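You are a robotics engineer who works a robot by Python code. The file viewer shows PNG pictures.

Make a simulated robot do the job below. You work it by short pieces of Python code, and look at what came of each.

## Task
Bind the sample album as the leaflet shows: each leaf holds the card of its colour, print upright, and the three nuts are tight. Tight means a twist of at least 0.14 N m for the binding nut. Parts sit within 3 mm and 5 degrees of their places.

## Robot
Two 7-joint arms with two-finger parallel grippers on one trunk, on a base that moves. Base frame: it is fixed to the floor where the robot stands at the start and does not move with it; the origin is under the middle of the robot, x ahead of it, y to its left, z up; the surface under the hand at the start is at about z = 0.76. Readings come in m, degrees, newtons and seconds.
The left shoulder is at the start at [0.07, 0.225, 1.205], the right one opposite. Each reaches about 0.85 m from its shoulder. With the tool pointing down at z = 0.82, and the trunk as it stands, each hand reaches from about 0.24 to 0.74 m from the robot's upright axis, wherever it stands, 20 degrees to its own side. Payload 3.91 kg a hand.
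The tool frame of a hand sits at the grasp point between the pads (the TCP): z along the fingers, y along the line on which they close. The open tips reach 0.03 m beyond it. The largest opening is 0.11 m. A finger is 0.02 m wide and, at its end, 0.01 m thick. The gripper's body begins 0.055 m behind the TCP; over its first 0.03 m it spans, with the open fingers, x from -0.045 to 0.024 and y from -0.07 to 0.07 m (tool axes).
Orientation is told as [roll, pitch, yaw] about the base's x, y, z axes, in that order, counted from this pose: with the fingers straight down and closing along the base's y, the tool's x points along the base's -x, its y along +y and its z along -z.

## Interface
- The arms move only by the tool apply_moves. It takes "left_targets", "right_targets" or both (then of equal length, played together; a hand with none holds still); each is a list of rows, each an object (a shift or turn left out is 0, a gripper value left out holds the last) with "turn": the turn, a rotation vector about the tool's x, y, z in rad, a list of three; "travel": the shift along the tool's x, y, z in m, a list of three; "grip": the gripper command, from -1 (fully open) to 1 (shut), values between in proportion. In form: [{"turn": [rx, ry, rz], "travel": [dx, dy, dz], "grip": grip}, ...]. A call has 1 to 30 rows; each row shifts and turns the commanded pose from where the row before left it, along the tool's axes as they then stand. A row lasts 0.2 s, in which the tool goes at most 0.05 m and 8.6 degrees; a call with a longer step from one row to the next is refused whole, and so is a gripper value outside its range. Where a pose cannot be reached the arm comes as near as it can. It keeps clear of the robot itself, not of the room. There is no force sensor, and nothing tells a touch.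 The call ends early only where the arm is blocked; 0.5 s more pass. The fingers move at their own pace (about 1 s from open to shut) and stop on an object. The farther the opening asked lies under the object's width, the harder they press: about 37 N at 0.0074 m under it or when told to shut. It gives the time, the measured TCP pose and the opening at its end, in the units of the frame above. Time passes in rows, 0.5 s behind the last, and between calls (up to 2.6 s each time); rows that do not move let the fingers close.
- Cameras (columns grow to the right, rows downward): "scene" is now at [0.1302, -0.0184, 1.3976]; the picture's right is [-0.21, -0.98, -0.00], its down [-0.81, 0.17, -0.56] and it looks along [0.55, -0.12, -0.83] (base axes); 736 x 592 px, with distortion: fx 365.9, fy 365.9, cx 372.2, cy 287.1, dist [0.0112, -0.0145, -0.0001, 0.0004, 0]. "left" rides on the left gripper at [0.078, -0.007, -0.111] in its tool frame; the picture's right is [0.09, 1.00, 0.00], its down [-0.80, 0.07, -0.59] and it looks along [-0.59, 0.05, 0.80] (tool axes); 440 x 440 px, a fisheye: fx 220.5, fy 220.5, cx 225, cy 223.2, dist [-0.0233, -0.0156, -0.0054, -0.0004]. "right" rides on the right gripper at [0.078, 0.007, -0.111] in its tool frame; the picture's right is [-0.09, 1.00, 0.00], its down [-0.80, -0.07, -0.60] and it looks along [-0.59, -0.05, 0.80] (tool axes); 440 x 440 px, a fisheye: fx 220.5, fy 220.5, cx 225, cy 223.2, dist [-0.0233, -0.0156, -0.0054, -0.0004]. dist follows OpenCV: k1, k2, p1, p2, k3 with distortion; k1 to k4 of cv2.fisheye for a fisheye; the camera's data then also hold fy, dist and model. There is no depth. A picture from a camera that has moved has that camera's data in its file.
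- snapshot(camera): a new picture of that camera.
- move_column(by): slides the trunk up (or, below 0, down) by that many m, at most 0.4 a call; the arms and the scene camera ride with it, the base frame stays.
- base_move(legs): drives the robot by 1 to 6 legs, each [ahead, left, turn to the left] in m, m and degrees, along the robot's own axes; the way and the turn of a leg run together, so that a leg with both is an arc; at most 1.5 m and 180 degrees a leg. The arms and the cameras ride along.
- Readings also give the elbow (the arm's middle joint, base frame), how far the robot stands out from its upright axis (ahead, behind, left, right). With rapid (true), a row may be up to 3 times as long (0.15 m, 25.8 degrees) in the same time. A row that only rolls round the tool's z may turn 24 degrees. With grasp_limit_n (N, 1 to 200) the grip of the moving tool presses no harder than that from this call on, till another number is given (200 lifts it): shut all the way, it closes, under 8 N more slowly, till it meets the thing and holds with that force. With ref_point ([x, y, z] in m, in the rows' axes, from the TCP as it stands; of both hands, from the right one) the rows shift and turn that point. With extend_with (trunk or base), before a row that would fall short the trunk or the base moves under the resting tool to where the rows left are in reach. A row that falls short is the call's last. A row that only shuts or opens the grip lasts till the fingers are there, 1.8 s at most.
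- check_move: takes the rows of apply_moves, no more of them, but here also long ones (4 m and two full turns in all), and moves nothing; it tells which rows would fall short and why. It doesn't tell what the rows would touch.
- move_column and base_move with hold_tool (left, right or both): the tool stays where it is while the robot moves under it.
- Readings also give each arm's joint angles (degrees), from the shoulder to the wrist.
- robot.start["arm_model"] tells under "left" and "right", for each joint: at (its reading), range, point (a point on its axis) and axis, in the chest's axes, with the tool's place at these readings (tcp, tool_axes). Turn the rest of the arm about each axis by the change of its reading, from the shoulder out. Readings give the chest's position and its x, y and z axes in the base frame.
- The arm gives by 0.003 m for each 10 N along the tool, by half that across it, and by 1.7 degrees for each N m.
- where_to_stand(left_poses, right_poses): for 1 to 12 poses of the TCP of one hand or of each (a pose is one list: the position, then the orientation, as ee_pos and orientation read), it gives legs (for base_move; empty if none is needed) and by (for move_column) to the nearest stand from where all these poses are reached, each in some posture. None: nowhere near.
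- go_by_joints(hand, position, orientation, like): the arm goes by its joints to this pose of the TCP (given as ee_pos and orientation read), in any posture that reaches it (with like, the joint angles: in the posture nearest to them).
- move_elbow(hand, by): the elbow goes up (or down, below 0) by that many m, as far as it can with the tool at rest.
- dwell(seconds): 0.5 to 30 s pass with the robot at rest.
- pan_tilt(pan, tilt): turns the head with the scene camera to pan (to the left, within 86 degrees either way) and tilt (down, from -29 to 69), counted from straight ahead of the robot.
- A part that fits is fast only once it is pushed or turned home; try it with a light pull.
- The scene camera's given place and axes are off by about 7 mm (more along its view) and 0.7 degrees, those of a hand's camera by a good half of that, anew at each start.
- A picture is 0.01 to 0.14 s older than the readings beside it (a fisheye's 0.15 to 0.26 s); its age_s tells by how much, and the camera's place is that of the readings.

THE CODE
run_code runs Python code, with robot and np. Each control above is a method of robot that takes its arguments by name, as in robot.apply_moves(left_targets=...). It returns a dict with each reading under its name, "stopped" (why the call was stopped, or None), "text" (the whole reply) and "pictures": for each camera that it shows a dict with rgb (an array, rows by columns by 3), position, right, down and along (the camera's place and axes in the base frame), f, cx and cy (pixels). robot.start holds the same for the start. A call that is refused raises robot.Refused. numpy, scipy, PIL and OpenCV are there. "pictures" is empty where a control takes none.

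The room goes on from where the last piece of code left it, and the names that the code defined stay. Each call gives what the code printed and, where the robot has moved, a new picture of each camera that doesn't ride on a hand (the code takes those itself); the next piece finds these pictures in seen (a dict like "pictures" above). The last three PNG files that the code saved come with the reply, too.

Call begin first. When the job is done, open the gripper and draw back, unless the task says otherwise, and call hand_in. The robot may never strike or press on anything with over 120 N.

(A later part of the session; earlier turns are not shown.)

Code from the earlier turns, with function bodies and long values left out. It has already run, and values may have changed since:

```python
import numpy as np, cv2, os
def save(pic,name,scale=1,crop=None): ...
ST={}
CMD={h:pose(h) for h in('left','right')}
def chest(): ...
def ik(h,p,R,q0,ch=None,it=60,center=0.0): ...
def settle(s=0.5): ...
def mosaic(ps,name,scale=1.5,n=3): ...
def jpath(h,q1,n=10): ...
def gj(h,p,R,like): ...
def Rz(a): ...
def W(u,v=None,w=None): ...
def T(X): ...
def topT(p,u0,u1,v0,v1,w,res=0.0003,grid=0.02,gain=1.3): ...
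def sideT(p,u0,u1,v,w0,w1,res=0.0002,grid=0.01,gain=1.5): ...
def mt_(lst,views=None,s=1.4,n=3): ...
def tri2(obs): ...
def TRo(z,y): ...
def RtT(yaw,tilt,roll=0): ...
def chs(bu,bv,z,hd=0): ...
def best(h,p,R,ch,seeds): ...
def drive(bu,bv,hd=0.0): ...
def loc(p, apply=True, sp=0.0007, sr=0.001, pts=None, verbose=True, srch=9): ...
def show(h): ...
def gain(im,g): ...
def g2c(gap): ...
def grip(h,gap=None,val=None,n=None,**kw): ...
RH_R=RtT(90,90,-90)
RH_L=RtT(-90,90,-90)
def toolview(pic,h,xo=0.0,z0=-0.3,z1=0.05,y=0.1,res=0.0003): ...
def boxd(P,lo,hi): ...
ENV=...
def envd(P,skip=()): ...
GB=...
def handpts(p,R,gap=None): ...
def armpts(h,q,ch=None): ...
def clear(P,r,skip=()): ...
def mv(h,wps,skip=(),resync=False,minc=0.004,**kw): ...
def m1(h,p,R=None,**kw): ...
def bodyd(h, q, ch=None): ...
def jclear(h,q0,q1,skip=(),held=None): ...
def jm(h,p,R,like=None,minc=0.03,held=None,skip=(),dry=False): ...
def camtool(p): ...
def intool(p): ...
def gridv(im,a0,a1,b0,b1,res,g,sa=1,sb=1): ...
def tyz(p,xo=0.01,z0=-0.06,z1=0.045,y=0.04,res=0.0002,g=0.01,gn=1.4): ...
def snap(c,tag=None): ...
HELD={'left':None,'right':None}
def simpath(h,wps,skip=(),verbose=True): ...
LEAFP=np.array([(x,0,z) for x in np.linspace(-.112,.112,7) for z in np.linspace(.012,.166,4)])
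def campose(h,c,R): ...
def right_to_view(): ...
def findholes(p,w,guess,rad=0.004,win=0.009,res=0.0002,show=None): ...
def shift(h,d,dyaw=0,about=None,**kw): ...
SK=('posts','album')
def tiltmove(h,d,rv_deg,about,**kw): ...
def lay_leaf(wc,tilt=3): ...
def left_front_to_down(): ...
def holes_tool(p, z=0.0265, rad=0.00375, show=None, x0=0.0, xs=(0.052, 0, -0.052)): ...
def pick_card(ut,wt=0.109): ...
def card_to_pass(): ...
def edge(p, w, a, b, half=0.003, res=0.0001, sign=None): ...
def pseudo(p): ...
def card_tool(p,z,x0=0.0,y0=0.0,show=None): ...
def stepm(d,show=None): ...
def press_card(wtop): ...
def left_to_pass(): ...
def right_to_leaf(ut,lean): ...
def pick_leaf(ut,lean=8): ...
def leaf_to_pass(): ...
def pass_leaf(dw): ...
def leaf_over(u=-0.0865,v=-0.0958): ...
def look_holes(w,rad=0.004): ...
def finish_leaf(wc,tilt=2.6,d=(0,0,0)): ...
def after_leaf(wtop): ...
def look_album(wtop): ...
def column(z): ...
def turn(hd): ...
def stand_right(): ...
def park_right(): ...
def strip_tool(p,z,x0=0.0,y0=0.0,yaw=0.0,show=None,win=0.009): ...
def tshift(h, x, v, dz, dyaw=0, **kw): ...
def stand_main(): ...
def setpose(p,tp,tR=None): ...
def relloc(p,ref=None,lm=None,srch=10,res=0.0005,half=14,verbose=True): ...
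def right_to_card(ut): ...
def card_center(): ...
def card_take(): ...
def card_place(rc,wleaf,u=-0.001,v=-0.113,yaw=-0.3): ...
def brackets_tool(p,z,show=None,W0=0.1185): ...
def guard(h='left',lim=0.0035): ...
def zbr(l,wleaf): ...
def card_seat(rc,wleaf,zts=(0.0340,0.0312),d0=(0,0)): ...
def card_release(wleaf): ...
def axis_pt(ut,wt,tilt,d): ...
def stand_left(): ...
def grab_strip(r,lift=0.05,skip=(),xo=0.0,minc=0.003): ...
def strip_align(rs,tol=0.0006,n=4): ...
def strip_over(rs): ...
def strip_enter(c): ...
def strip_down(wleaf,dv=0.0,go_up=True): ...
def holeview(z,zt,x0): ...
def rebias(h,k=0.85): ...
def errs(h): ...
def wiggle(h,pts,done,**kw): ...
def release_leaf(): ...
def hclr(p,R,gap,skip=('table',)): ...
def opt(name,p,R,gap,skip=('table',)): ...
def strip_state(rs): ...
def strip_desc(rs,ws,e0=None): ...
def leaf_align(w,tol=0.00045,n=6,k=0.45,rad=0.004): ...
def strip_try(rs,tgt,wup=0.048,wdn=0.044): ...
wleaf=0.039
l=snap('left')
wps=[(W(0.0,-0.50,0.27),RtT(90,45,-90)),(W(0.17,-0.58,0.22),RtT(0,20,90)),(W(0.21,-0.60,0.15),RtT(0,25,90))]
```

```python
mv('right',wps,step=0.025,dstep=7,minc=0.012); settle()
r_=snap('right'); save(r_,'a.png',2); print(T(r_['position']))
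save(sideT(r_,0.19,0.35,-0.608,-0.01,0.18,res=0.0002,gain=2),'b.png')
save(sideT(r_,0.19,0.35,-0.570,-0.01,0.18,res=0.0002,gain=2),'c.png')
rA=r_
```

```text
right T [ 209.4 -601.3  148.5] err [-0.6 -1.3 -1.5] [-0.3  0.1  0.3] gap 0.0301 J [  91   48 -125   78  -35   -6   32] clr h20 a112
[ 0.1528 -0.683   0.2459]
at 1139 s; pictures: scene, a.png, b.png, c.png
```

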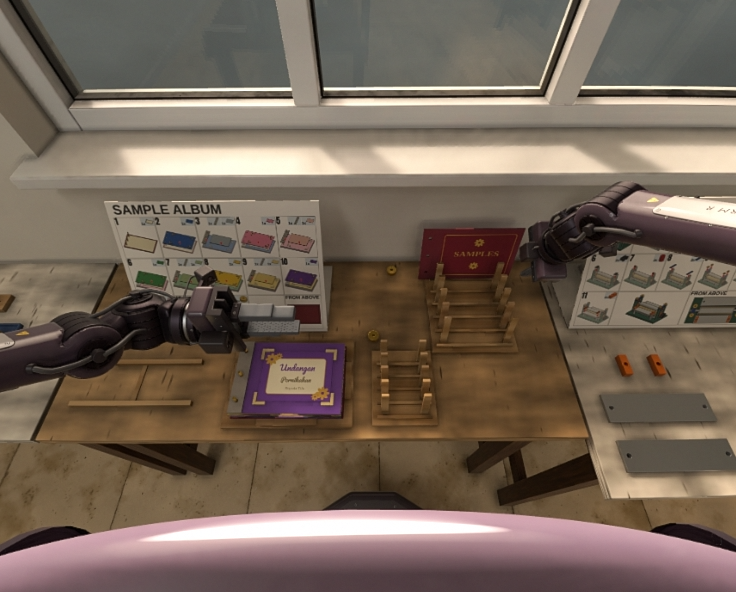

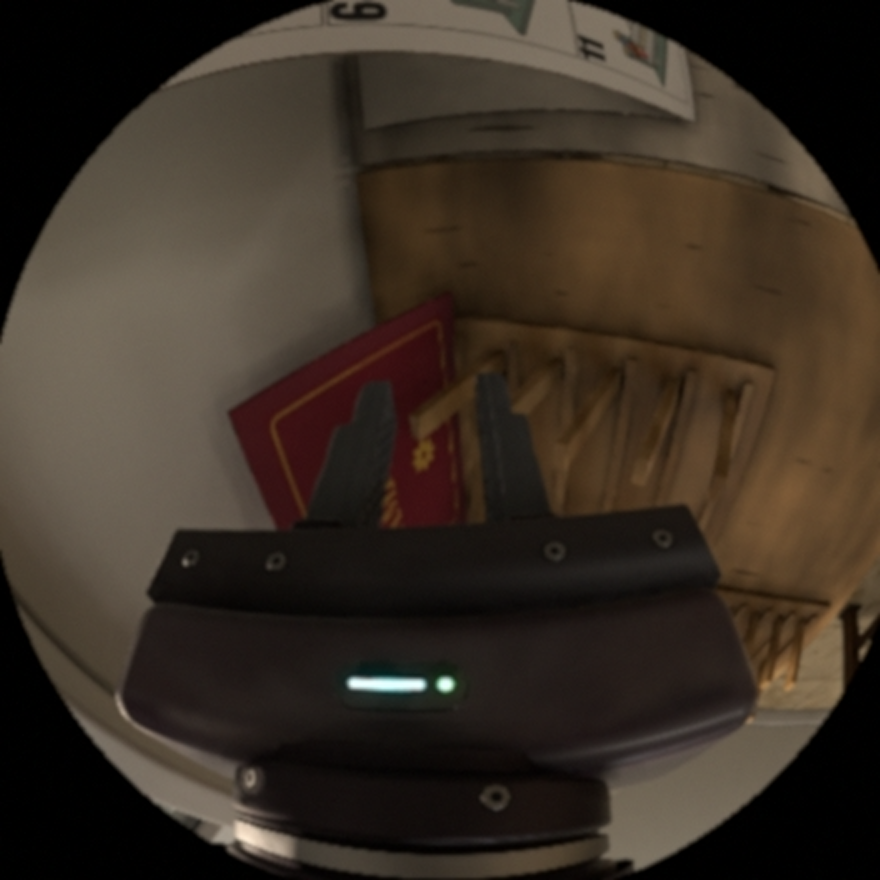

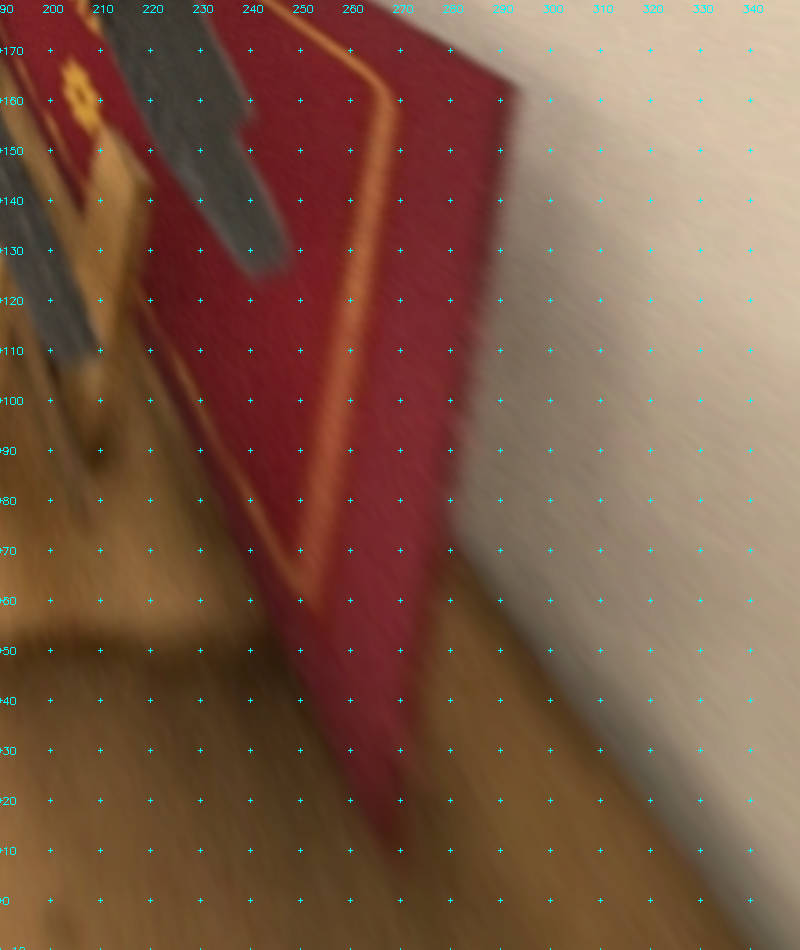

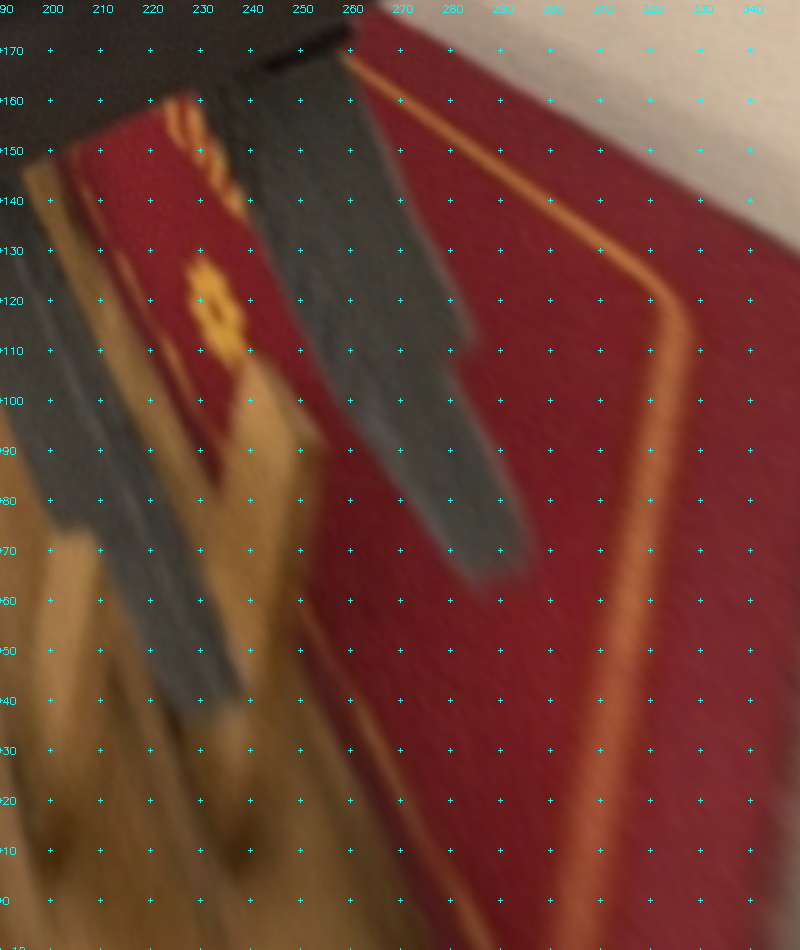

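```python
LS=('leaves','lrack')
Bc=np.array([0.270,0.006])
def cov(th,tau,nP,zP=0.012,v=-0.496):
    a=np.radians(th); t=np.radians(tau); P=Bc+0.154*np.array([np.sin(a),np.cos(a)])
    z=np.array([np.sin(t),-np.cos(t)]); n=np.array([np.cos(t),np.sin(t)]); q=P-zP*z-nP*n
    return W(q[0],v,q[1]),RtT(0,tau,90)
for nm,wp,g in [('appr',cov(9.5,35,0.008,0.05),0.04),('s0',cov(9.5,35,0.008),0.04),('s1',cov(5,30,0.0115),0.026),('s2',cov(-1,22,0.0065),0.016),('s3',cov(-9,13,0),0.016)]:
    P,r=handpts(wp[0],wp[1],g); d=envd(P,LS)
    q,e,mg=ik('right',wp[0],wp[1],np.array(ST['right_joint angles']),chest(),center=0.1,it=60)
    print(nm,np.round(T(wp[0]),4),{k:round((v-r).min()*1e3) for k,v in d.items() if (v-r).min()<0.04},'ik',round(e,4),round(mg),np.round(q).astype(int),clear(*armpts('right',q,chest())))
grip('right',0.04,n=1)
wps=[(W(0.19,-0.56,0.20),RtT(0,30,90)),(W(0.215,-0.496,0.205),RtT(0,35,90)),cov(9.5,35,0.008,0.05)]
print(simpath('right',wps,LS),simpath('right',wps))
```

```text
appr [ 0.2602 -0.496   0.1943] {'sill': 19} ik 0.0 41 [ 75  41 -93  76 -43 -26  25] (np.float64(0.08950765194312424), 'sill')
s0 [ 0.282  -0.496   0.1631] {'wall': 19, 'sill': 20} ik 0.0 46 [ 72  36 -93  66 -38 -23  20] (np.float64(0.06400967043062813), 'sill')
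s1 [ 0.2675 -0.496   0.1641] {'sill': 23} ik 0.0 39 [ 73  36 -93  66 -45 -21  23] (np.float64(0.06508240884959238), 'sill')
s2 [ 0.2568 -0.496   0.1687] {'sill': 19} ik 0.0 30 [ 77  32 -96  61 -54 -14  26] (np.float64(0.054866379982617584), 'sill')
s3 [ 0.2432 -0.496   0.1698] {'sill': 19} ik 0.0 22 [  81   27 -100   54  -62   -4   27] (np.float64(0.043850767596568675), 'sill')
right gap 0.0397 None
  sim right hand 19 mm sill arm 95 mm sill margin 23
  sim right hand 4 mm leaves arm 95 mm sill margin 23
(np.float64(0.01857750923287964), np.float64(0.09477109775273498), np.float64(22.70156044824921)) (np.float64(0.0038789625903906154), np.float64(0.09477109775273498), np.float64(22.70156044824921))
at 1140 s; pictures: scene
```

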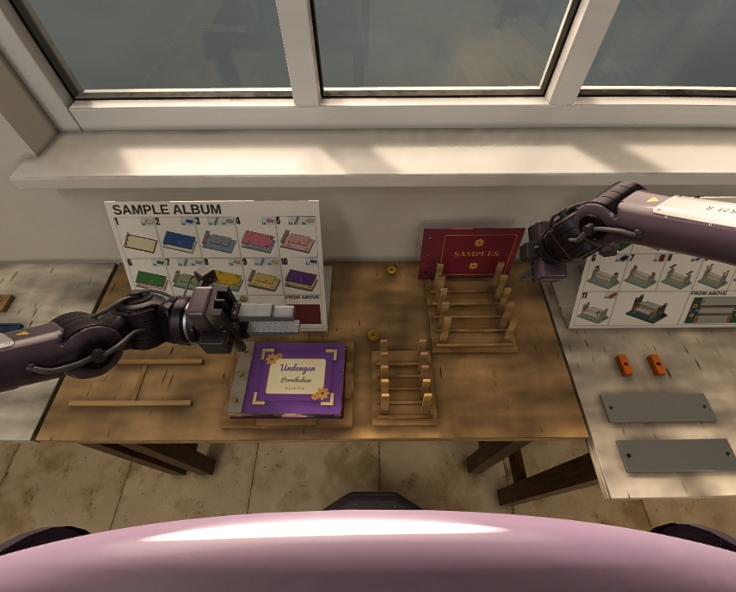

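```python
mv('right',wps,step=0.015,dstep=5,skip=LS,minc=0.012); rebias('right')
r_=snap('right'); save(r_,'a.png',2); print(T(r_['position']))
save(topT(r_,0.22,0.35,-0.64,-0.38,0.158,res=0.0003,grid=0.01),'b.png')
save(sideT(r_,0.21,0.35,-0.496,0.11,0.22,res=0.0002,gain=2),'c.png'); rB=r_
```

```text
right T [ 260.2 -497.3  192.7] err [-0.  -1.3 -1.6] [-0.1  0.1  0.1] gap 0.0397 J [  89   39 -116   79  -37  -19   38] clr h19 a94
rebias right [ 0.4 -0.9 -0.3]
[ 0.1863 -0.579   0.2796]
at 1145 s; pictures: scene, a.png, b.png, c.png
```

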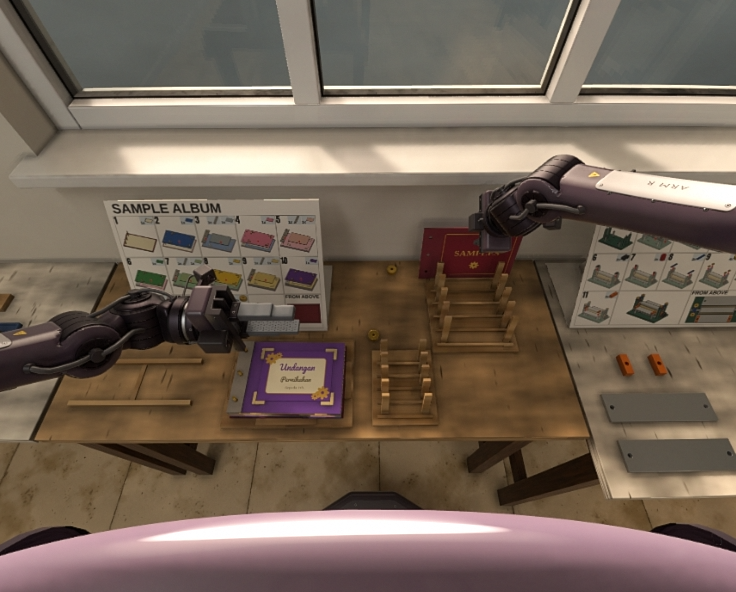

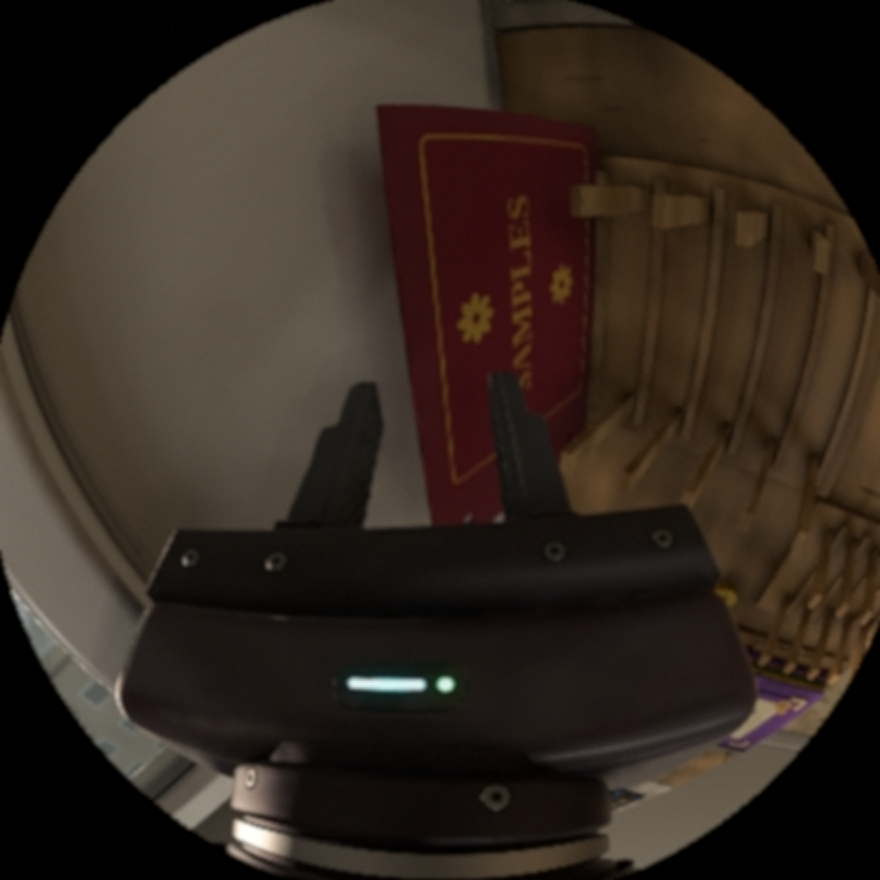

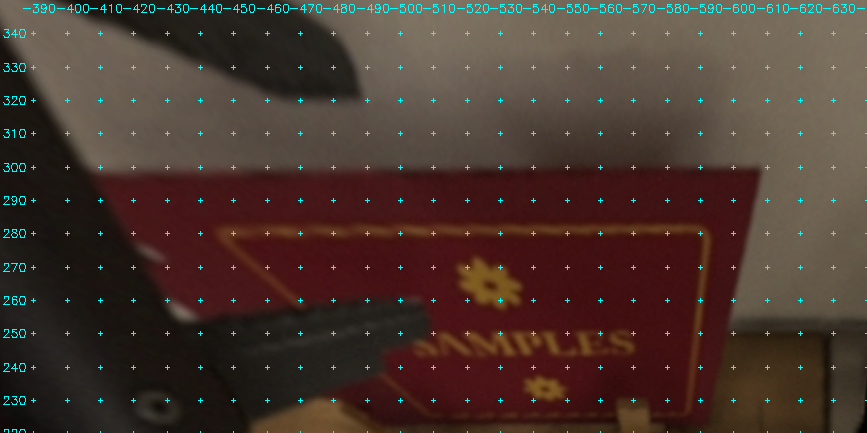

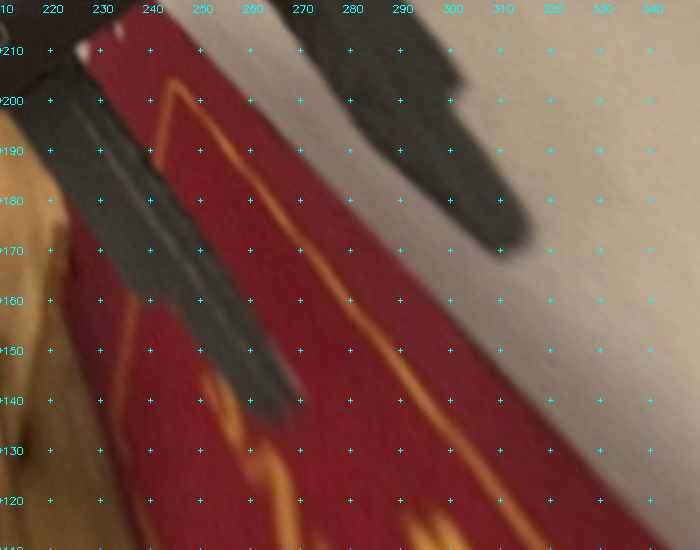

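```python
Bc=np.array([0.2708,0.0065])
mv('right',[cov(9.5,35,0.008)],step=0.008,skip=LS,minc=0.012); guard('right'); ims=[snap('right')['rgb']]
grip('right',0.028,n=1)
mv('right',[cov(5,30,0.0125)],step=0.004,dstep=1.5,skip=LS,minc=0.012); guard('right'); ims.append(snap('right')['rgb'])
mosaic(ims,'a.png',1.6,2)
r_=snap('right'); save(sideT(r_,0.21,0.35,-0.608,-0.01,0.19,res=0.0003,gain=2),'c.png')
```

```text
right T [ 282.5 -496.6  162.8] err [-0.3 -0.6 -0.8] [-0.1  0.1  0.3] gap 0.0397 J [  84   33 -116   68  -33  -16   35] clr h19 a68
right gap 0.0283 None
right T [ 267.8 -494.9  162.8] err [ 0.4  1.1 -1.3] [-0.2 -0.2 -0.1] gap 0.0281 J [  85   33 -115   69  -39  -13   37] clr h23 a71
at 1149 s; pictures: scene, a.png, c.png
```

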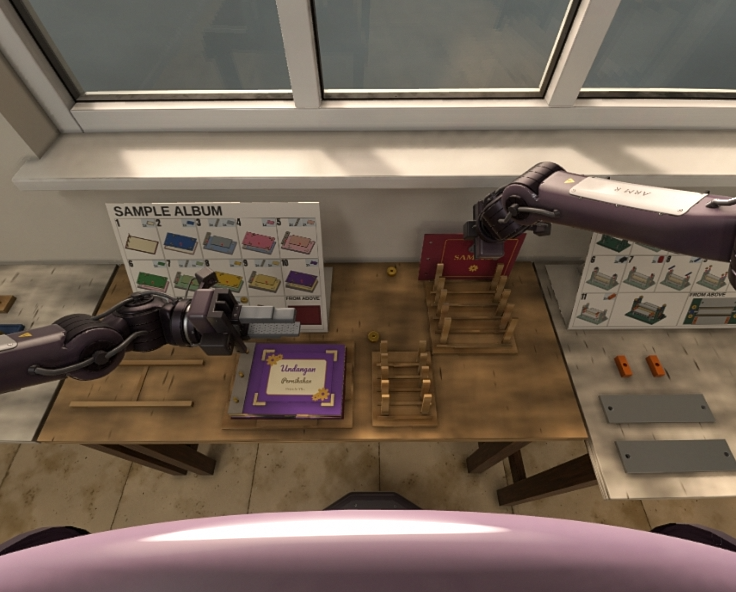

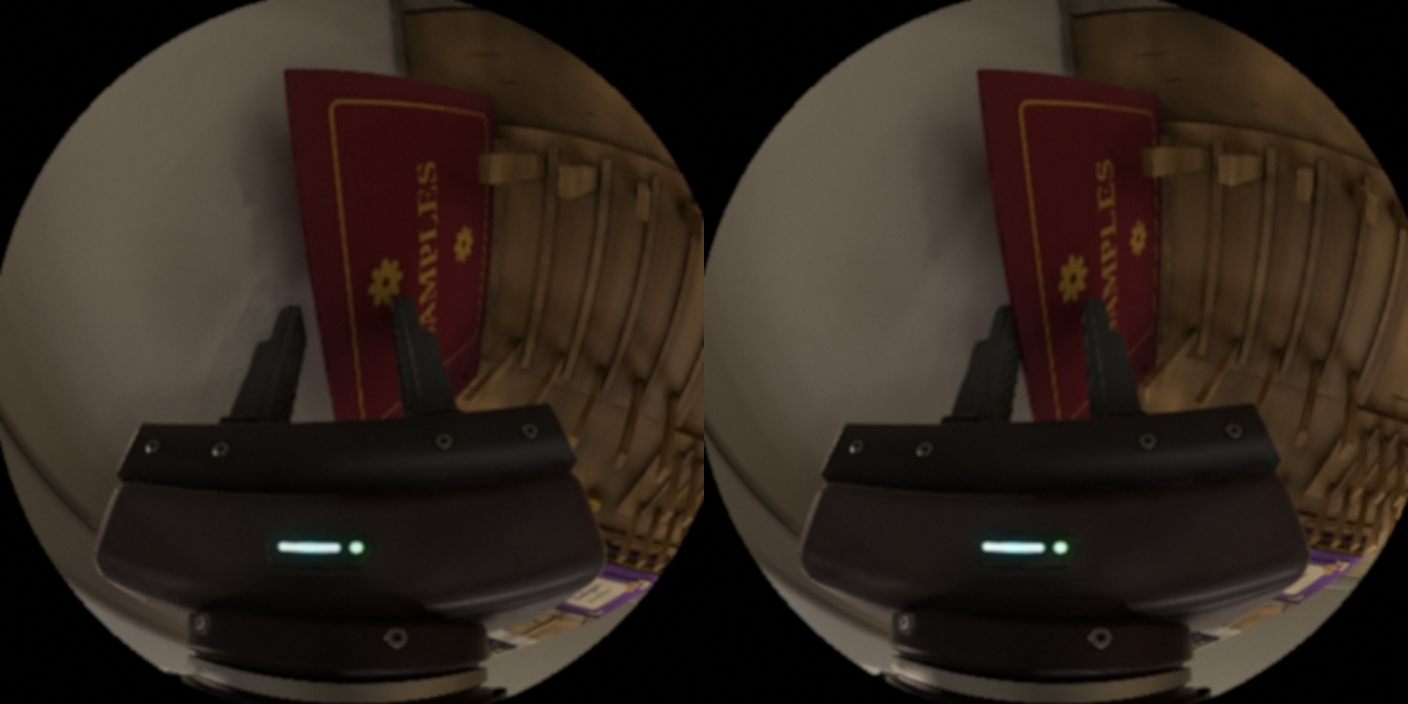

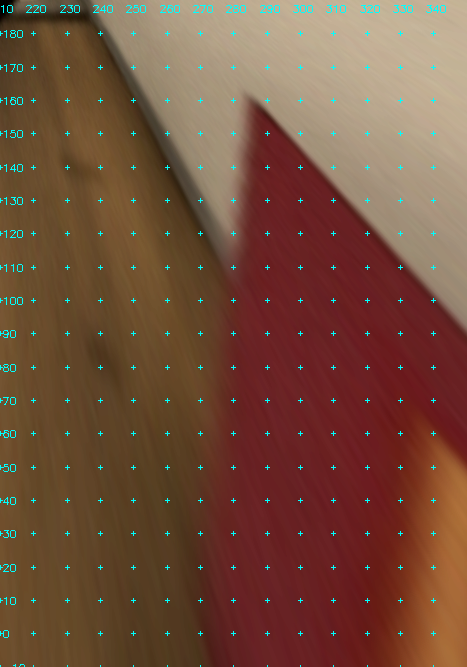

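```python
grip('right',0.02,n=1)
mv('right',[cov(0,23,0.0085)],step=0.004,dstep=1.5,skip=LS,minc=0.012); guard('right'); ims=[snap('right')['rgb']]
grip('right',0.016,n=1)
mv('right',[cov(-4,18,0.003),cov(-8,13,0.0)],step=0.003,dstep=1.2,skip=LS,minc=0.012); settle(); guard('right')
r_=snap('right'); ims.append(r_['rgb'])
mosaic(ims,'a.png',1.6,2)
save(sideT(r_,0.21,0.35,-0.608,-0.01,0.19,res=0.0003,gain=2),'c.png'); save(topT(r_,0.20,0.30,-0.64,-0.44,0.159,res=0.0002,grid=0.01,gain=2),'b.png')
```

```text
right gap 0.0203 None
right T [ 258.1 -495.8  167.4] err [-0.2  0.2 -0.8] [ 0.1 -0.2 -0.2] gap 0.0199 J [  86   31 -114   65  -46   -7   37] clr h19 a61
right gap 0.0161 None
right T [ 245.3 -495.9  168. ] err [-1.3  0.1 -2.7] [ 0.  -0.  -0.2] gap 0.0162 J [  86   26 -113   56  -56    3   35] clr h15 a46
at 1155 s; pictures: scene, a.png, c.png, b.png
```

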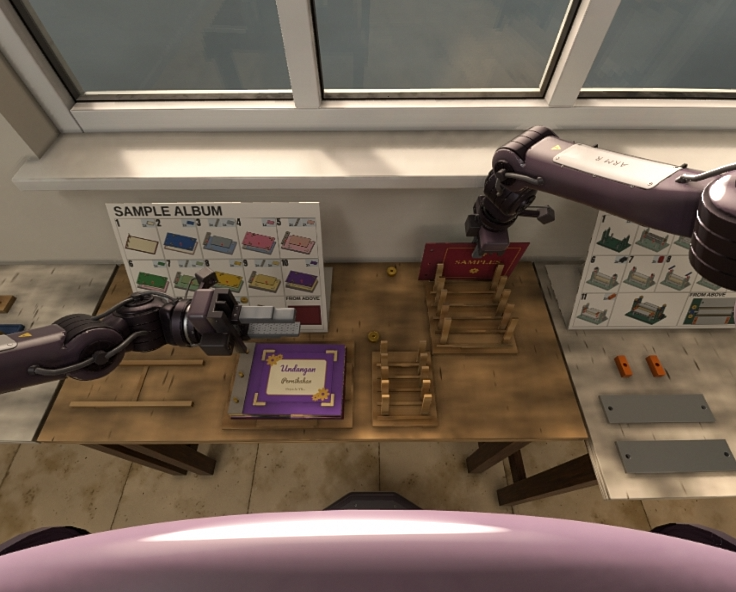

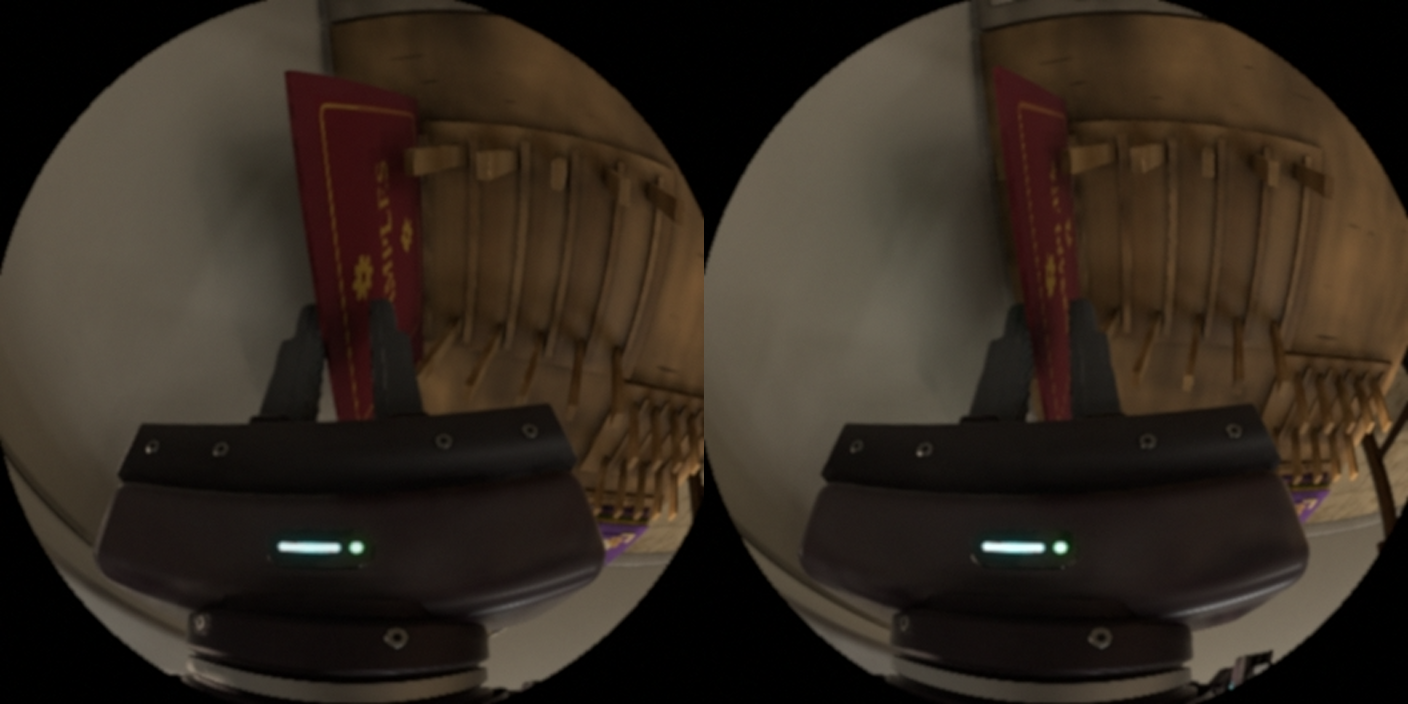

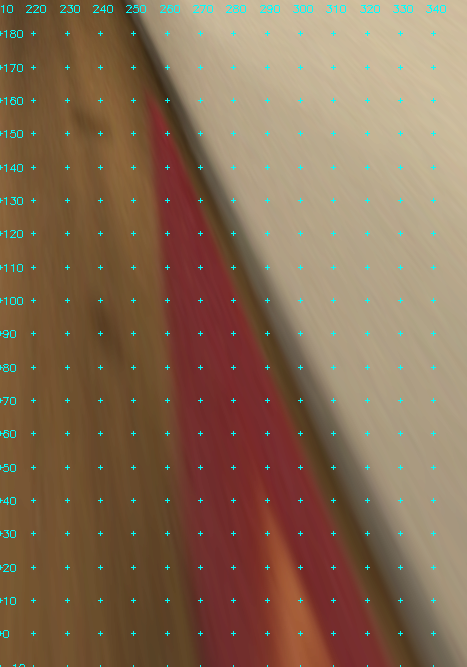

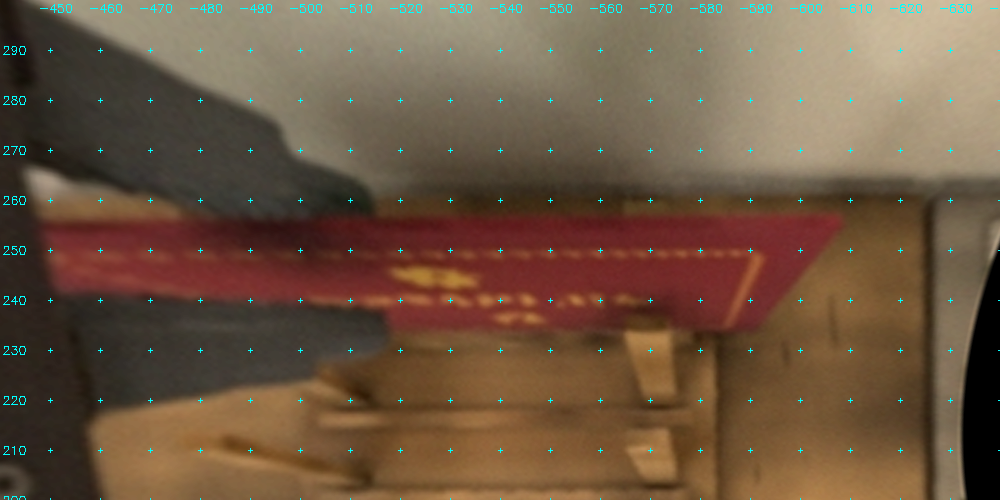

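```python
rebias('right')
mv('right',[cov(-6.5,17,0.001)],step=0.003,dstep=1.2,skip=LS,minc=0.010); settle(); guard('right')
ims=[snap('right')['rgb']]
grip('right',val=1,n=6,grasp_limit_n=12); print(errs('right'))
r_=snap('right'); ims.append(r_['rgb']); mosaic(ims,'a.png',1.6,2)
save(sideT(r_,0.21,0.35,-0.608,-0.01,0.19,res=0.0003,gain=2),'c.png')
p0=T(CMD['right'][0]); print(p0)
R17=RtT(0,17,90)
wpsA=[(W(0.2465,-0.496,0.185),R17),(W(0.241,-0.496,0.198),R17),(W(0.2335,-0.496,0.212),R17)]
print(simpath('right',wpsA,LS))
```

```text
rebias right [-0.6 -0.1 -2.1]
right T [ 248.  -497.   169.7] err [-0.9 -1.  -1. ] [-0.2  0.2 -0.1] gap 0.0161 J [  87   28 -114   62  -52   -1   37] clr h19 a56
right gap 0.0062 None
(array([-3.2965, -0.2749,  0.6066]), array([-0.0012,  0.6   ,  0.22  ]))
[ 0.2489 -0.496   0.1707]
  sim right hand 14 mm sill arm 62 mm sill margin 28
(np.float64(0.014072949695913987), np.float64(0.06155020340121777), np.float64(27.612713082227508))
at 1160 s; pictures: scene, a.png, c.png
```

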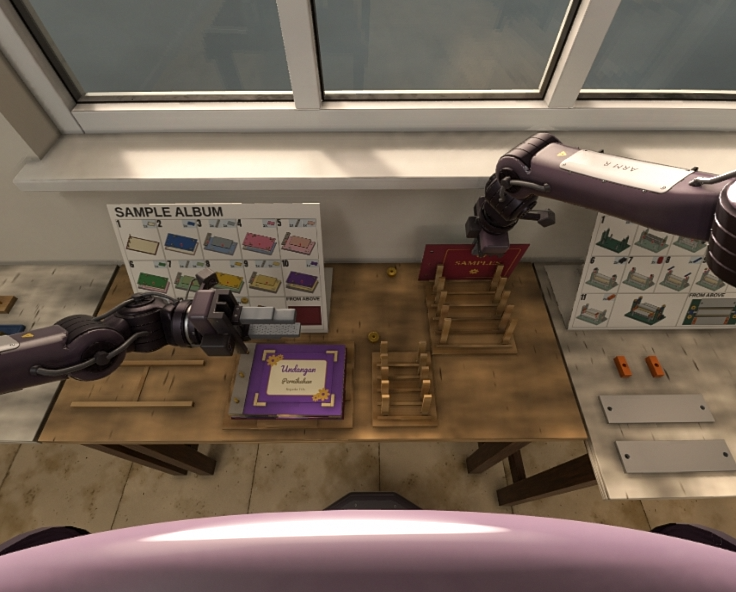

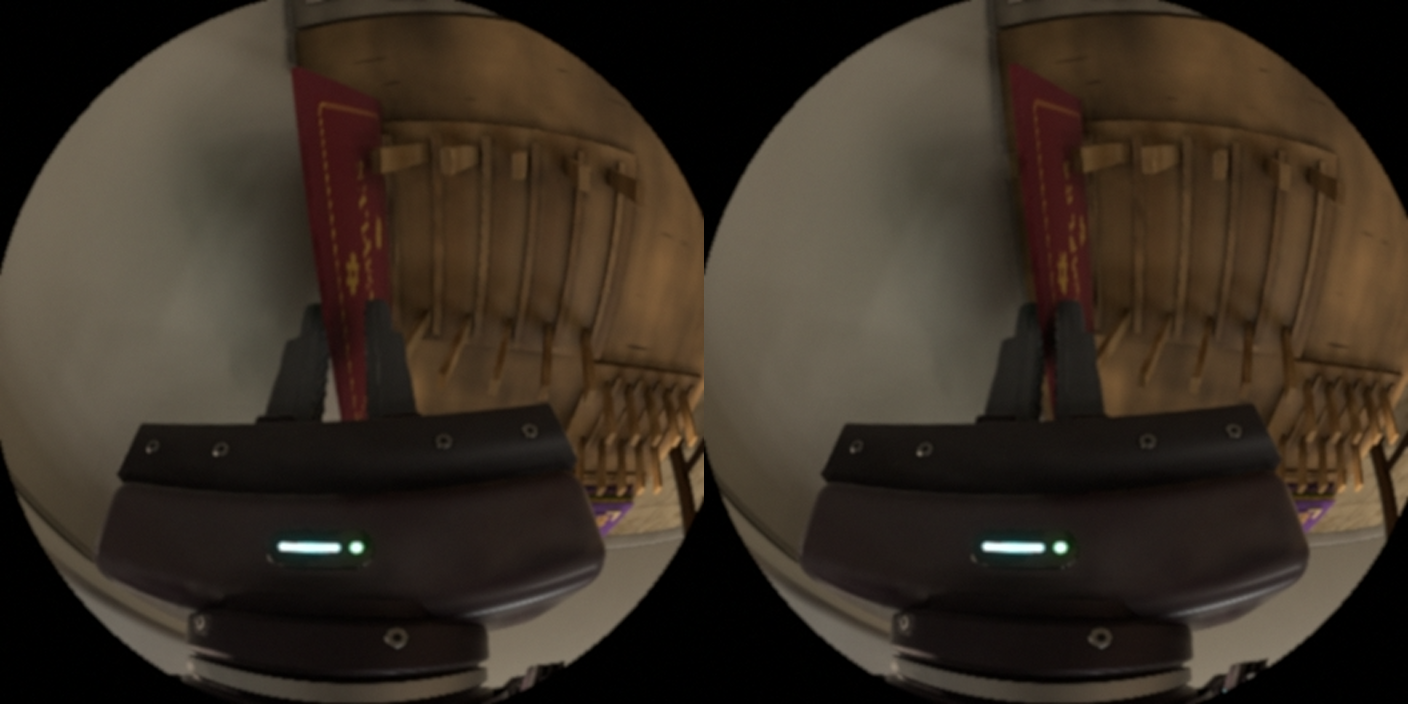

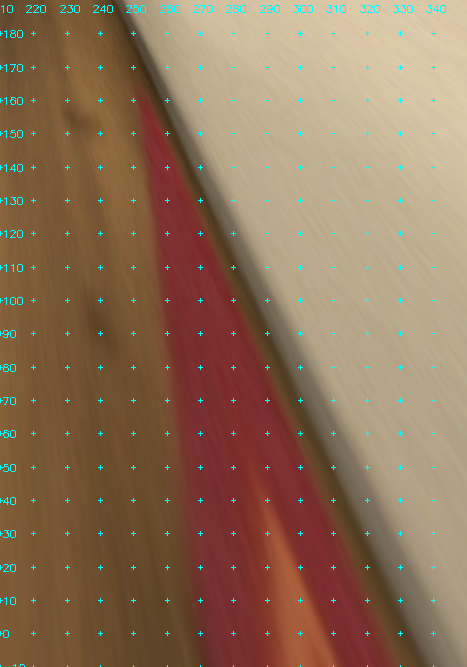

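```python
ims=[]
for wp in wpsA:
    mv('right',[wp],step=0.004,skip=LS,minc=0.010); guard('right',0.006); ims.append(snap('right')['rgb'][:330,110:330])
mosaic(ims,'a.png',2,3)
r_=snap('right'); save(sideT(r_,0.19,0.33,-0.608,-0.01,0.22,res=0.0003,gain=2),'c.png')
```

```text
right T [ 245.8 -496.1  185.5] err [-0.7 -0.1  0.5] [-0.1  0.6  0.3] gap 0.0058 J [  89   30 -114   64  -54   -1   37] clr h14 a63
right T [ 240.2 -495.5  197.4] err [-0.8  0.5 -0.6] [-0.2  0.2  0.2] gap 0.0047 J [  90   31 -113   67  -55   -2   38] clr h20 a74
right T [ 231.6 -497.4  214.6] err [-1.9 -1.4  2.6] [-0.3  0.6  0.2] gap 0.0029 J [  92   33 -112   70  -57   -2   39] clr h18 a88
at 1163 s; pictures: scene, a.png, c.png
```

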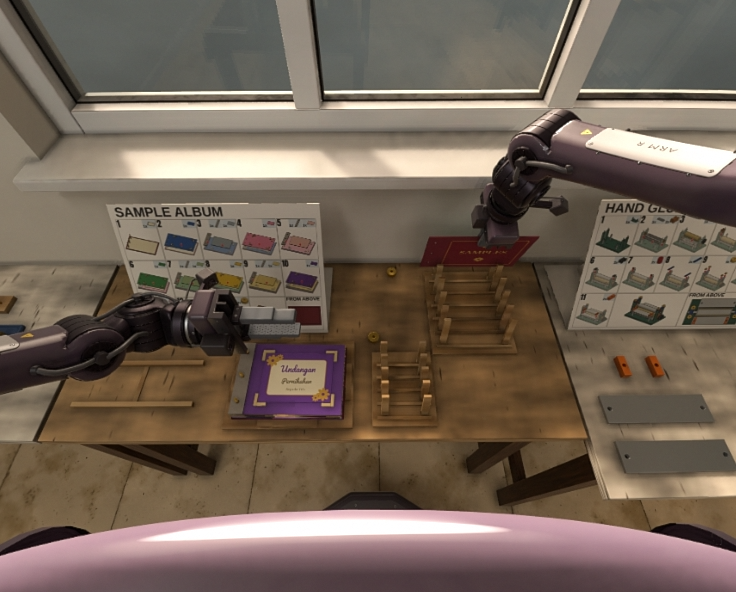

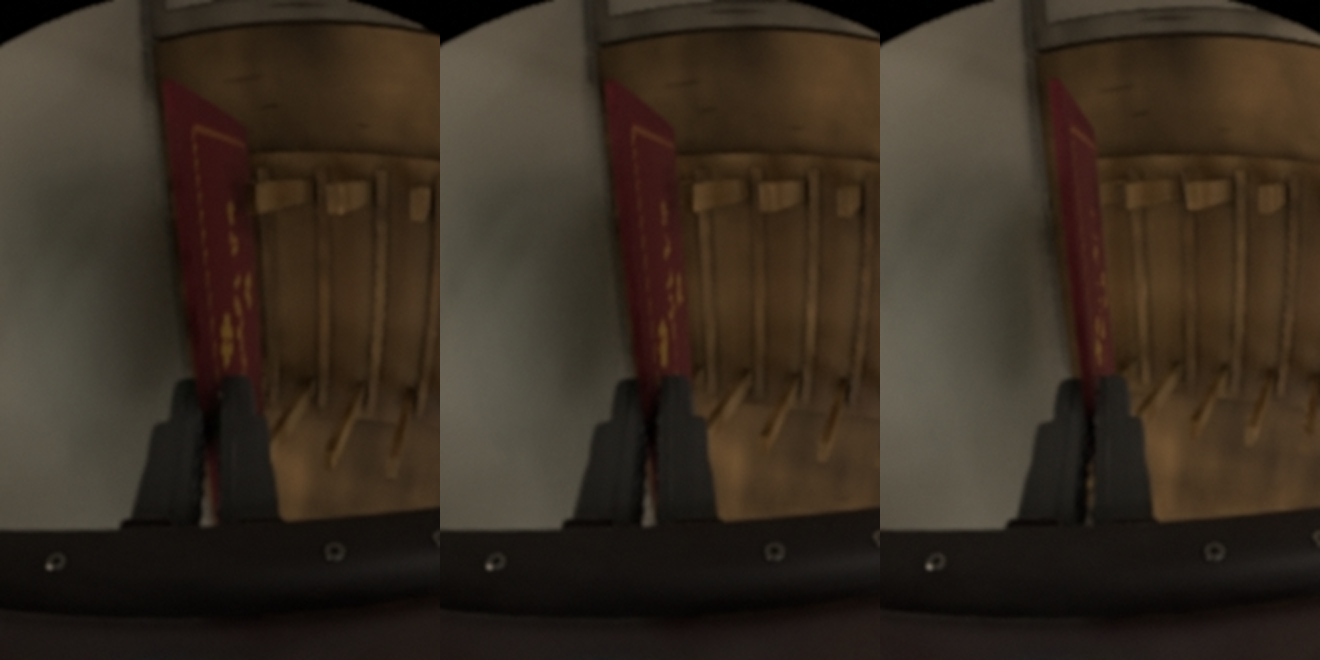

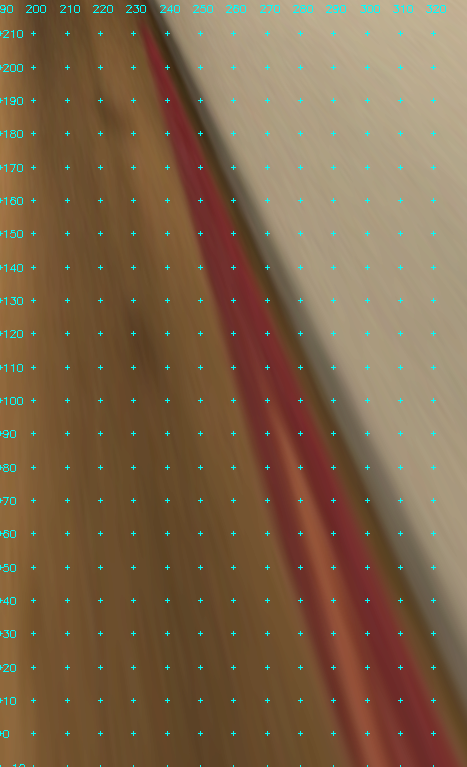

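```python
mv('right',[(W(0.2285,-0.496,0.225),R17)],step=0.005,skip=LS,minc=0.010)
grip('right',val=1,n=3,grasp_limit_n=200)
HELD['right']=LEAFP
mv('right',[(W(0.211,-0.496,0.283),R17),(W(0.17,-0.496,0.32),RtT(0,10,90)),(W(0.14,-0.496,0.345),RtT(0,3,90))],step=0.012,dstep=3,skip=LS,minc=0.010)
ENV['leaves']=([0.3,-0.5,-0.2],[0.301,-0.499,-0.19])
save(snap('right'),'a.png',1.5); rebias('right'); rebias('left')
```

```text
right T [ 227.9 -496.1  224.1] err [-0.6 -0.1 -0.9] [-0.3 -0.1  0.2] gap 0.0025 J [  93   35 -112   73  -58   -3   40] clr h23 a100
right gap 0.002 None
right T [ 138.4 -495.5  345. ] err [-1.6  0.5  0. ] [-0.2 -0.1  0.2] gap 0.002 J [ 114   39 -116   89  -77   16   48] clr h28 a220
rebias right [-0.9 -0.   0.3]
rebias left [1.4 1.3 1.1]
at 1170 s; pictures: scene, a.png
```

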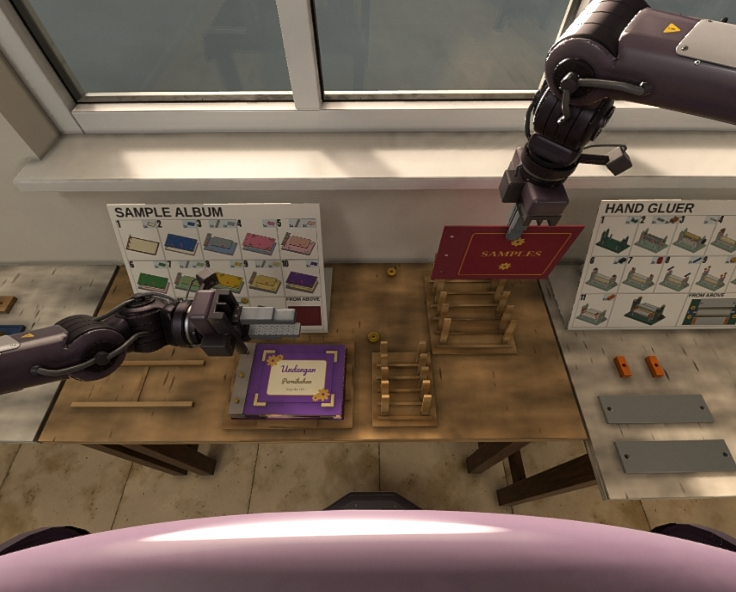

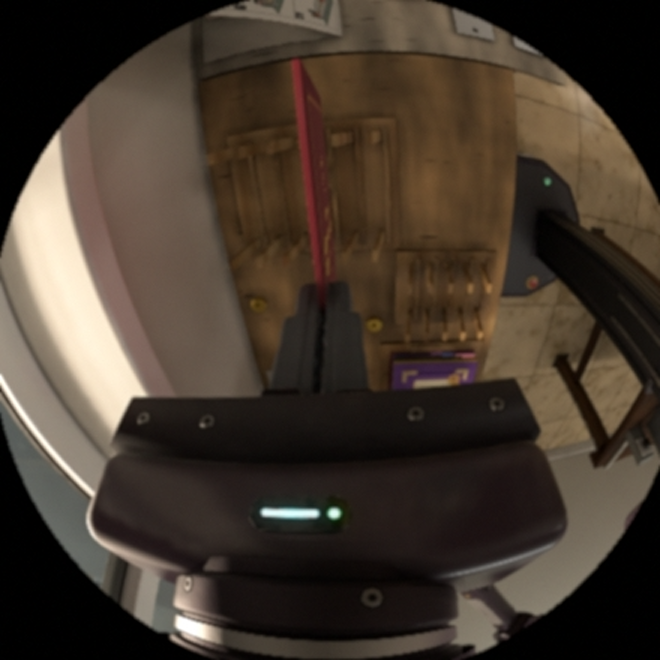

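```python
mv('right',[(W(0.06,-0.496,0.37),RtT(0,10,90)),(W(-0.02,-0.36,0.30),RH_R)],step=0.025,dstep=6,minc=0.02)
m1('left',(-0.02,-0.184,0.3003),RH_L,step=0.015); settle()
l=snap('left'); save(tyz(l,0.012,z0=-0.02,z1=0.07,y=0.03,res=0.0001,g=0.005),'a.png')
s=snap('scene'); save(topT(s,-0.15,0.11,-0.38,-0.14,0.3015,res=0.0003,grid=0.01),'b.png')
```

```text
right T [ -21.1 -358.3  301.1] err [-1.1  1.7  1.1] [-0.   0.2  0.2] gap 0.002 J [ 58  70 -99 111   5  50 143] clr h63 a180
left T [ -21.6 -185.1  299.1] err [-1.6 -1.1 -1.2] [ 0.  -0.1  0.1] gap 0.03 J [  71   67 -115  110   14   48  -33] clr h172 a182
at 1178 s; pictures: scene, a.png, b.png
```

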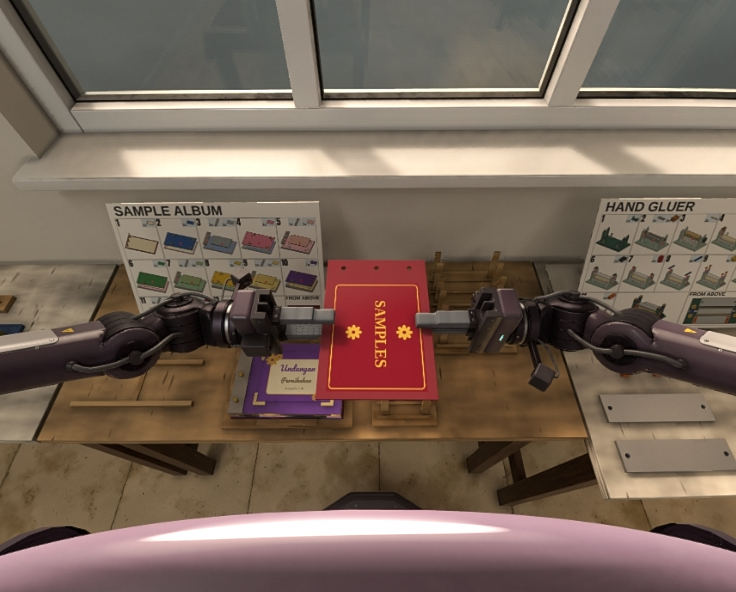

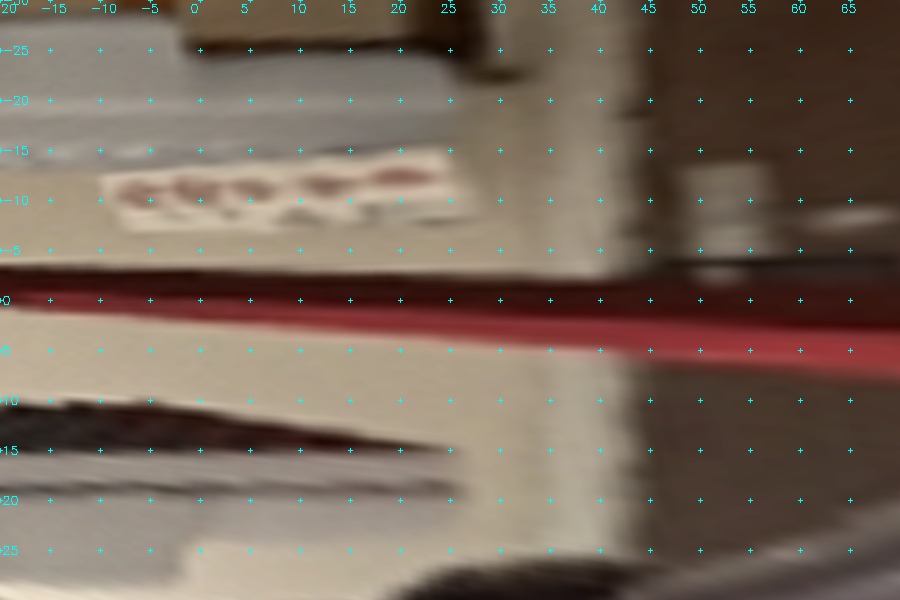

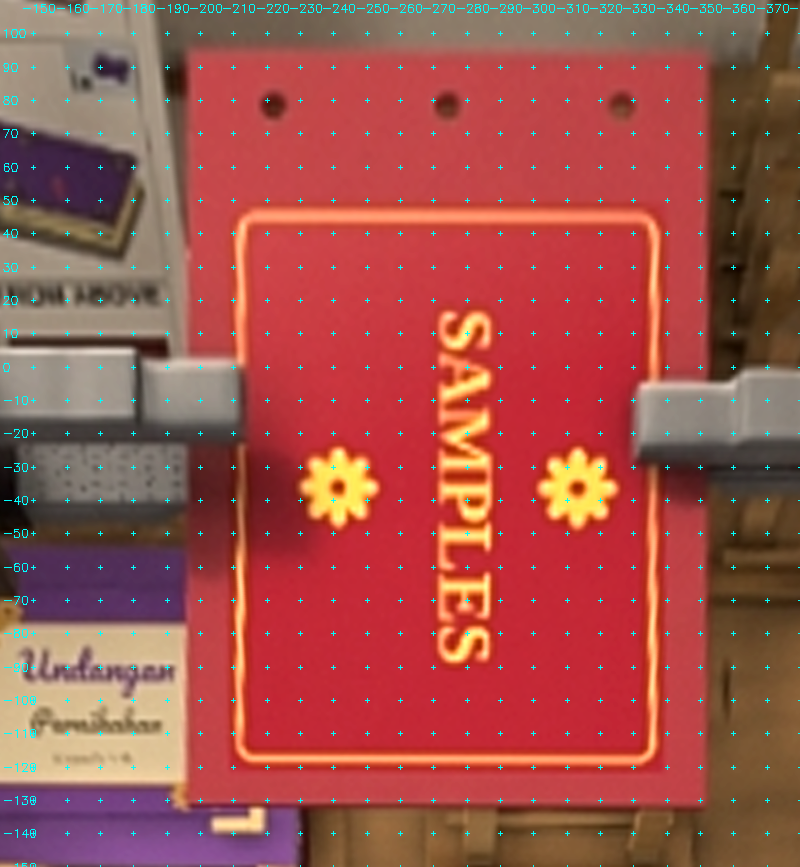

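```python
shift('left',(0,-0.0012,0.0016)); settle()
l=snap('left'); save(tyz(l,0.012,z0=-0.02,z1=0.07,y=0.03,res=0.0002,g=0.005),'a.png')
pass_leaf(0.0)
s=snap('scene'); save(topT(s,-0.15,0.11,-0.38,-0.14,0.3015,res=0.0003,grid=0.01),'c.png')
print(T(snap('left')['tp']))
```

```text
left T [ -21.5 -187.   300.9] err [-1.5 -1.8 -1. ] [ 0.  -0.1  0.1] gap 0.03 J [  71   67 -115  111   14   47  -32] clr h173 a183
left T [ -21.3 -187.1  301.3] err [-1.3 -1.9 -0.6] [ 0.  -0.1  0.1] gap 0.03 J [  71   67 -115  111   14   47  -32] clr h173 a184
left gap 0.002 None
right gap 0.0302 None
right T [ -19.8 -439.9  300.4] err [0.2 0.1 0.4] [ 0.1  0.3 -0.1] gap 0.0302 J [ 57  78 -97 106   4  62 143] clr h132 a181
[-0.0204 -0.1862  0.3   ]
at 1183 s; pictures: scene, a.png, c.png
```

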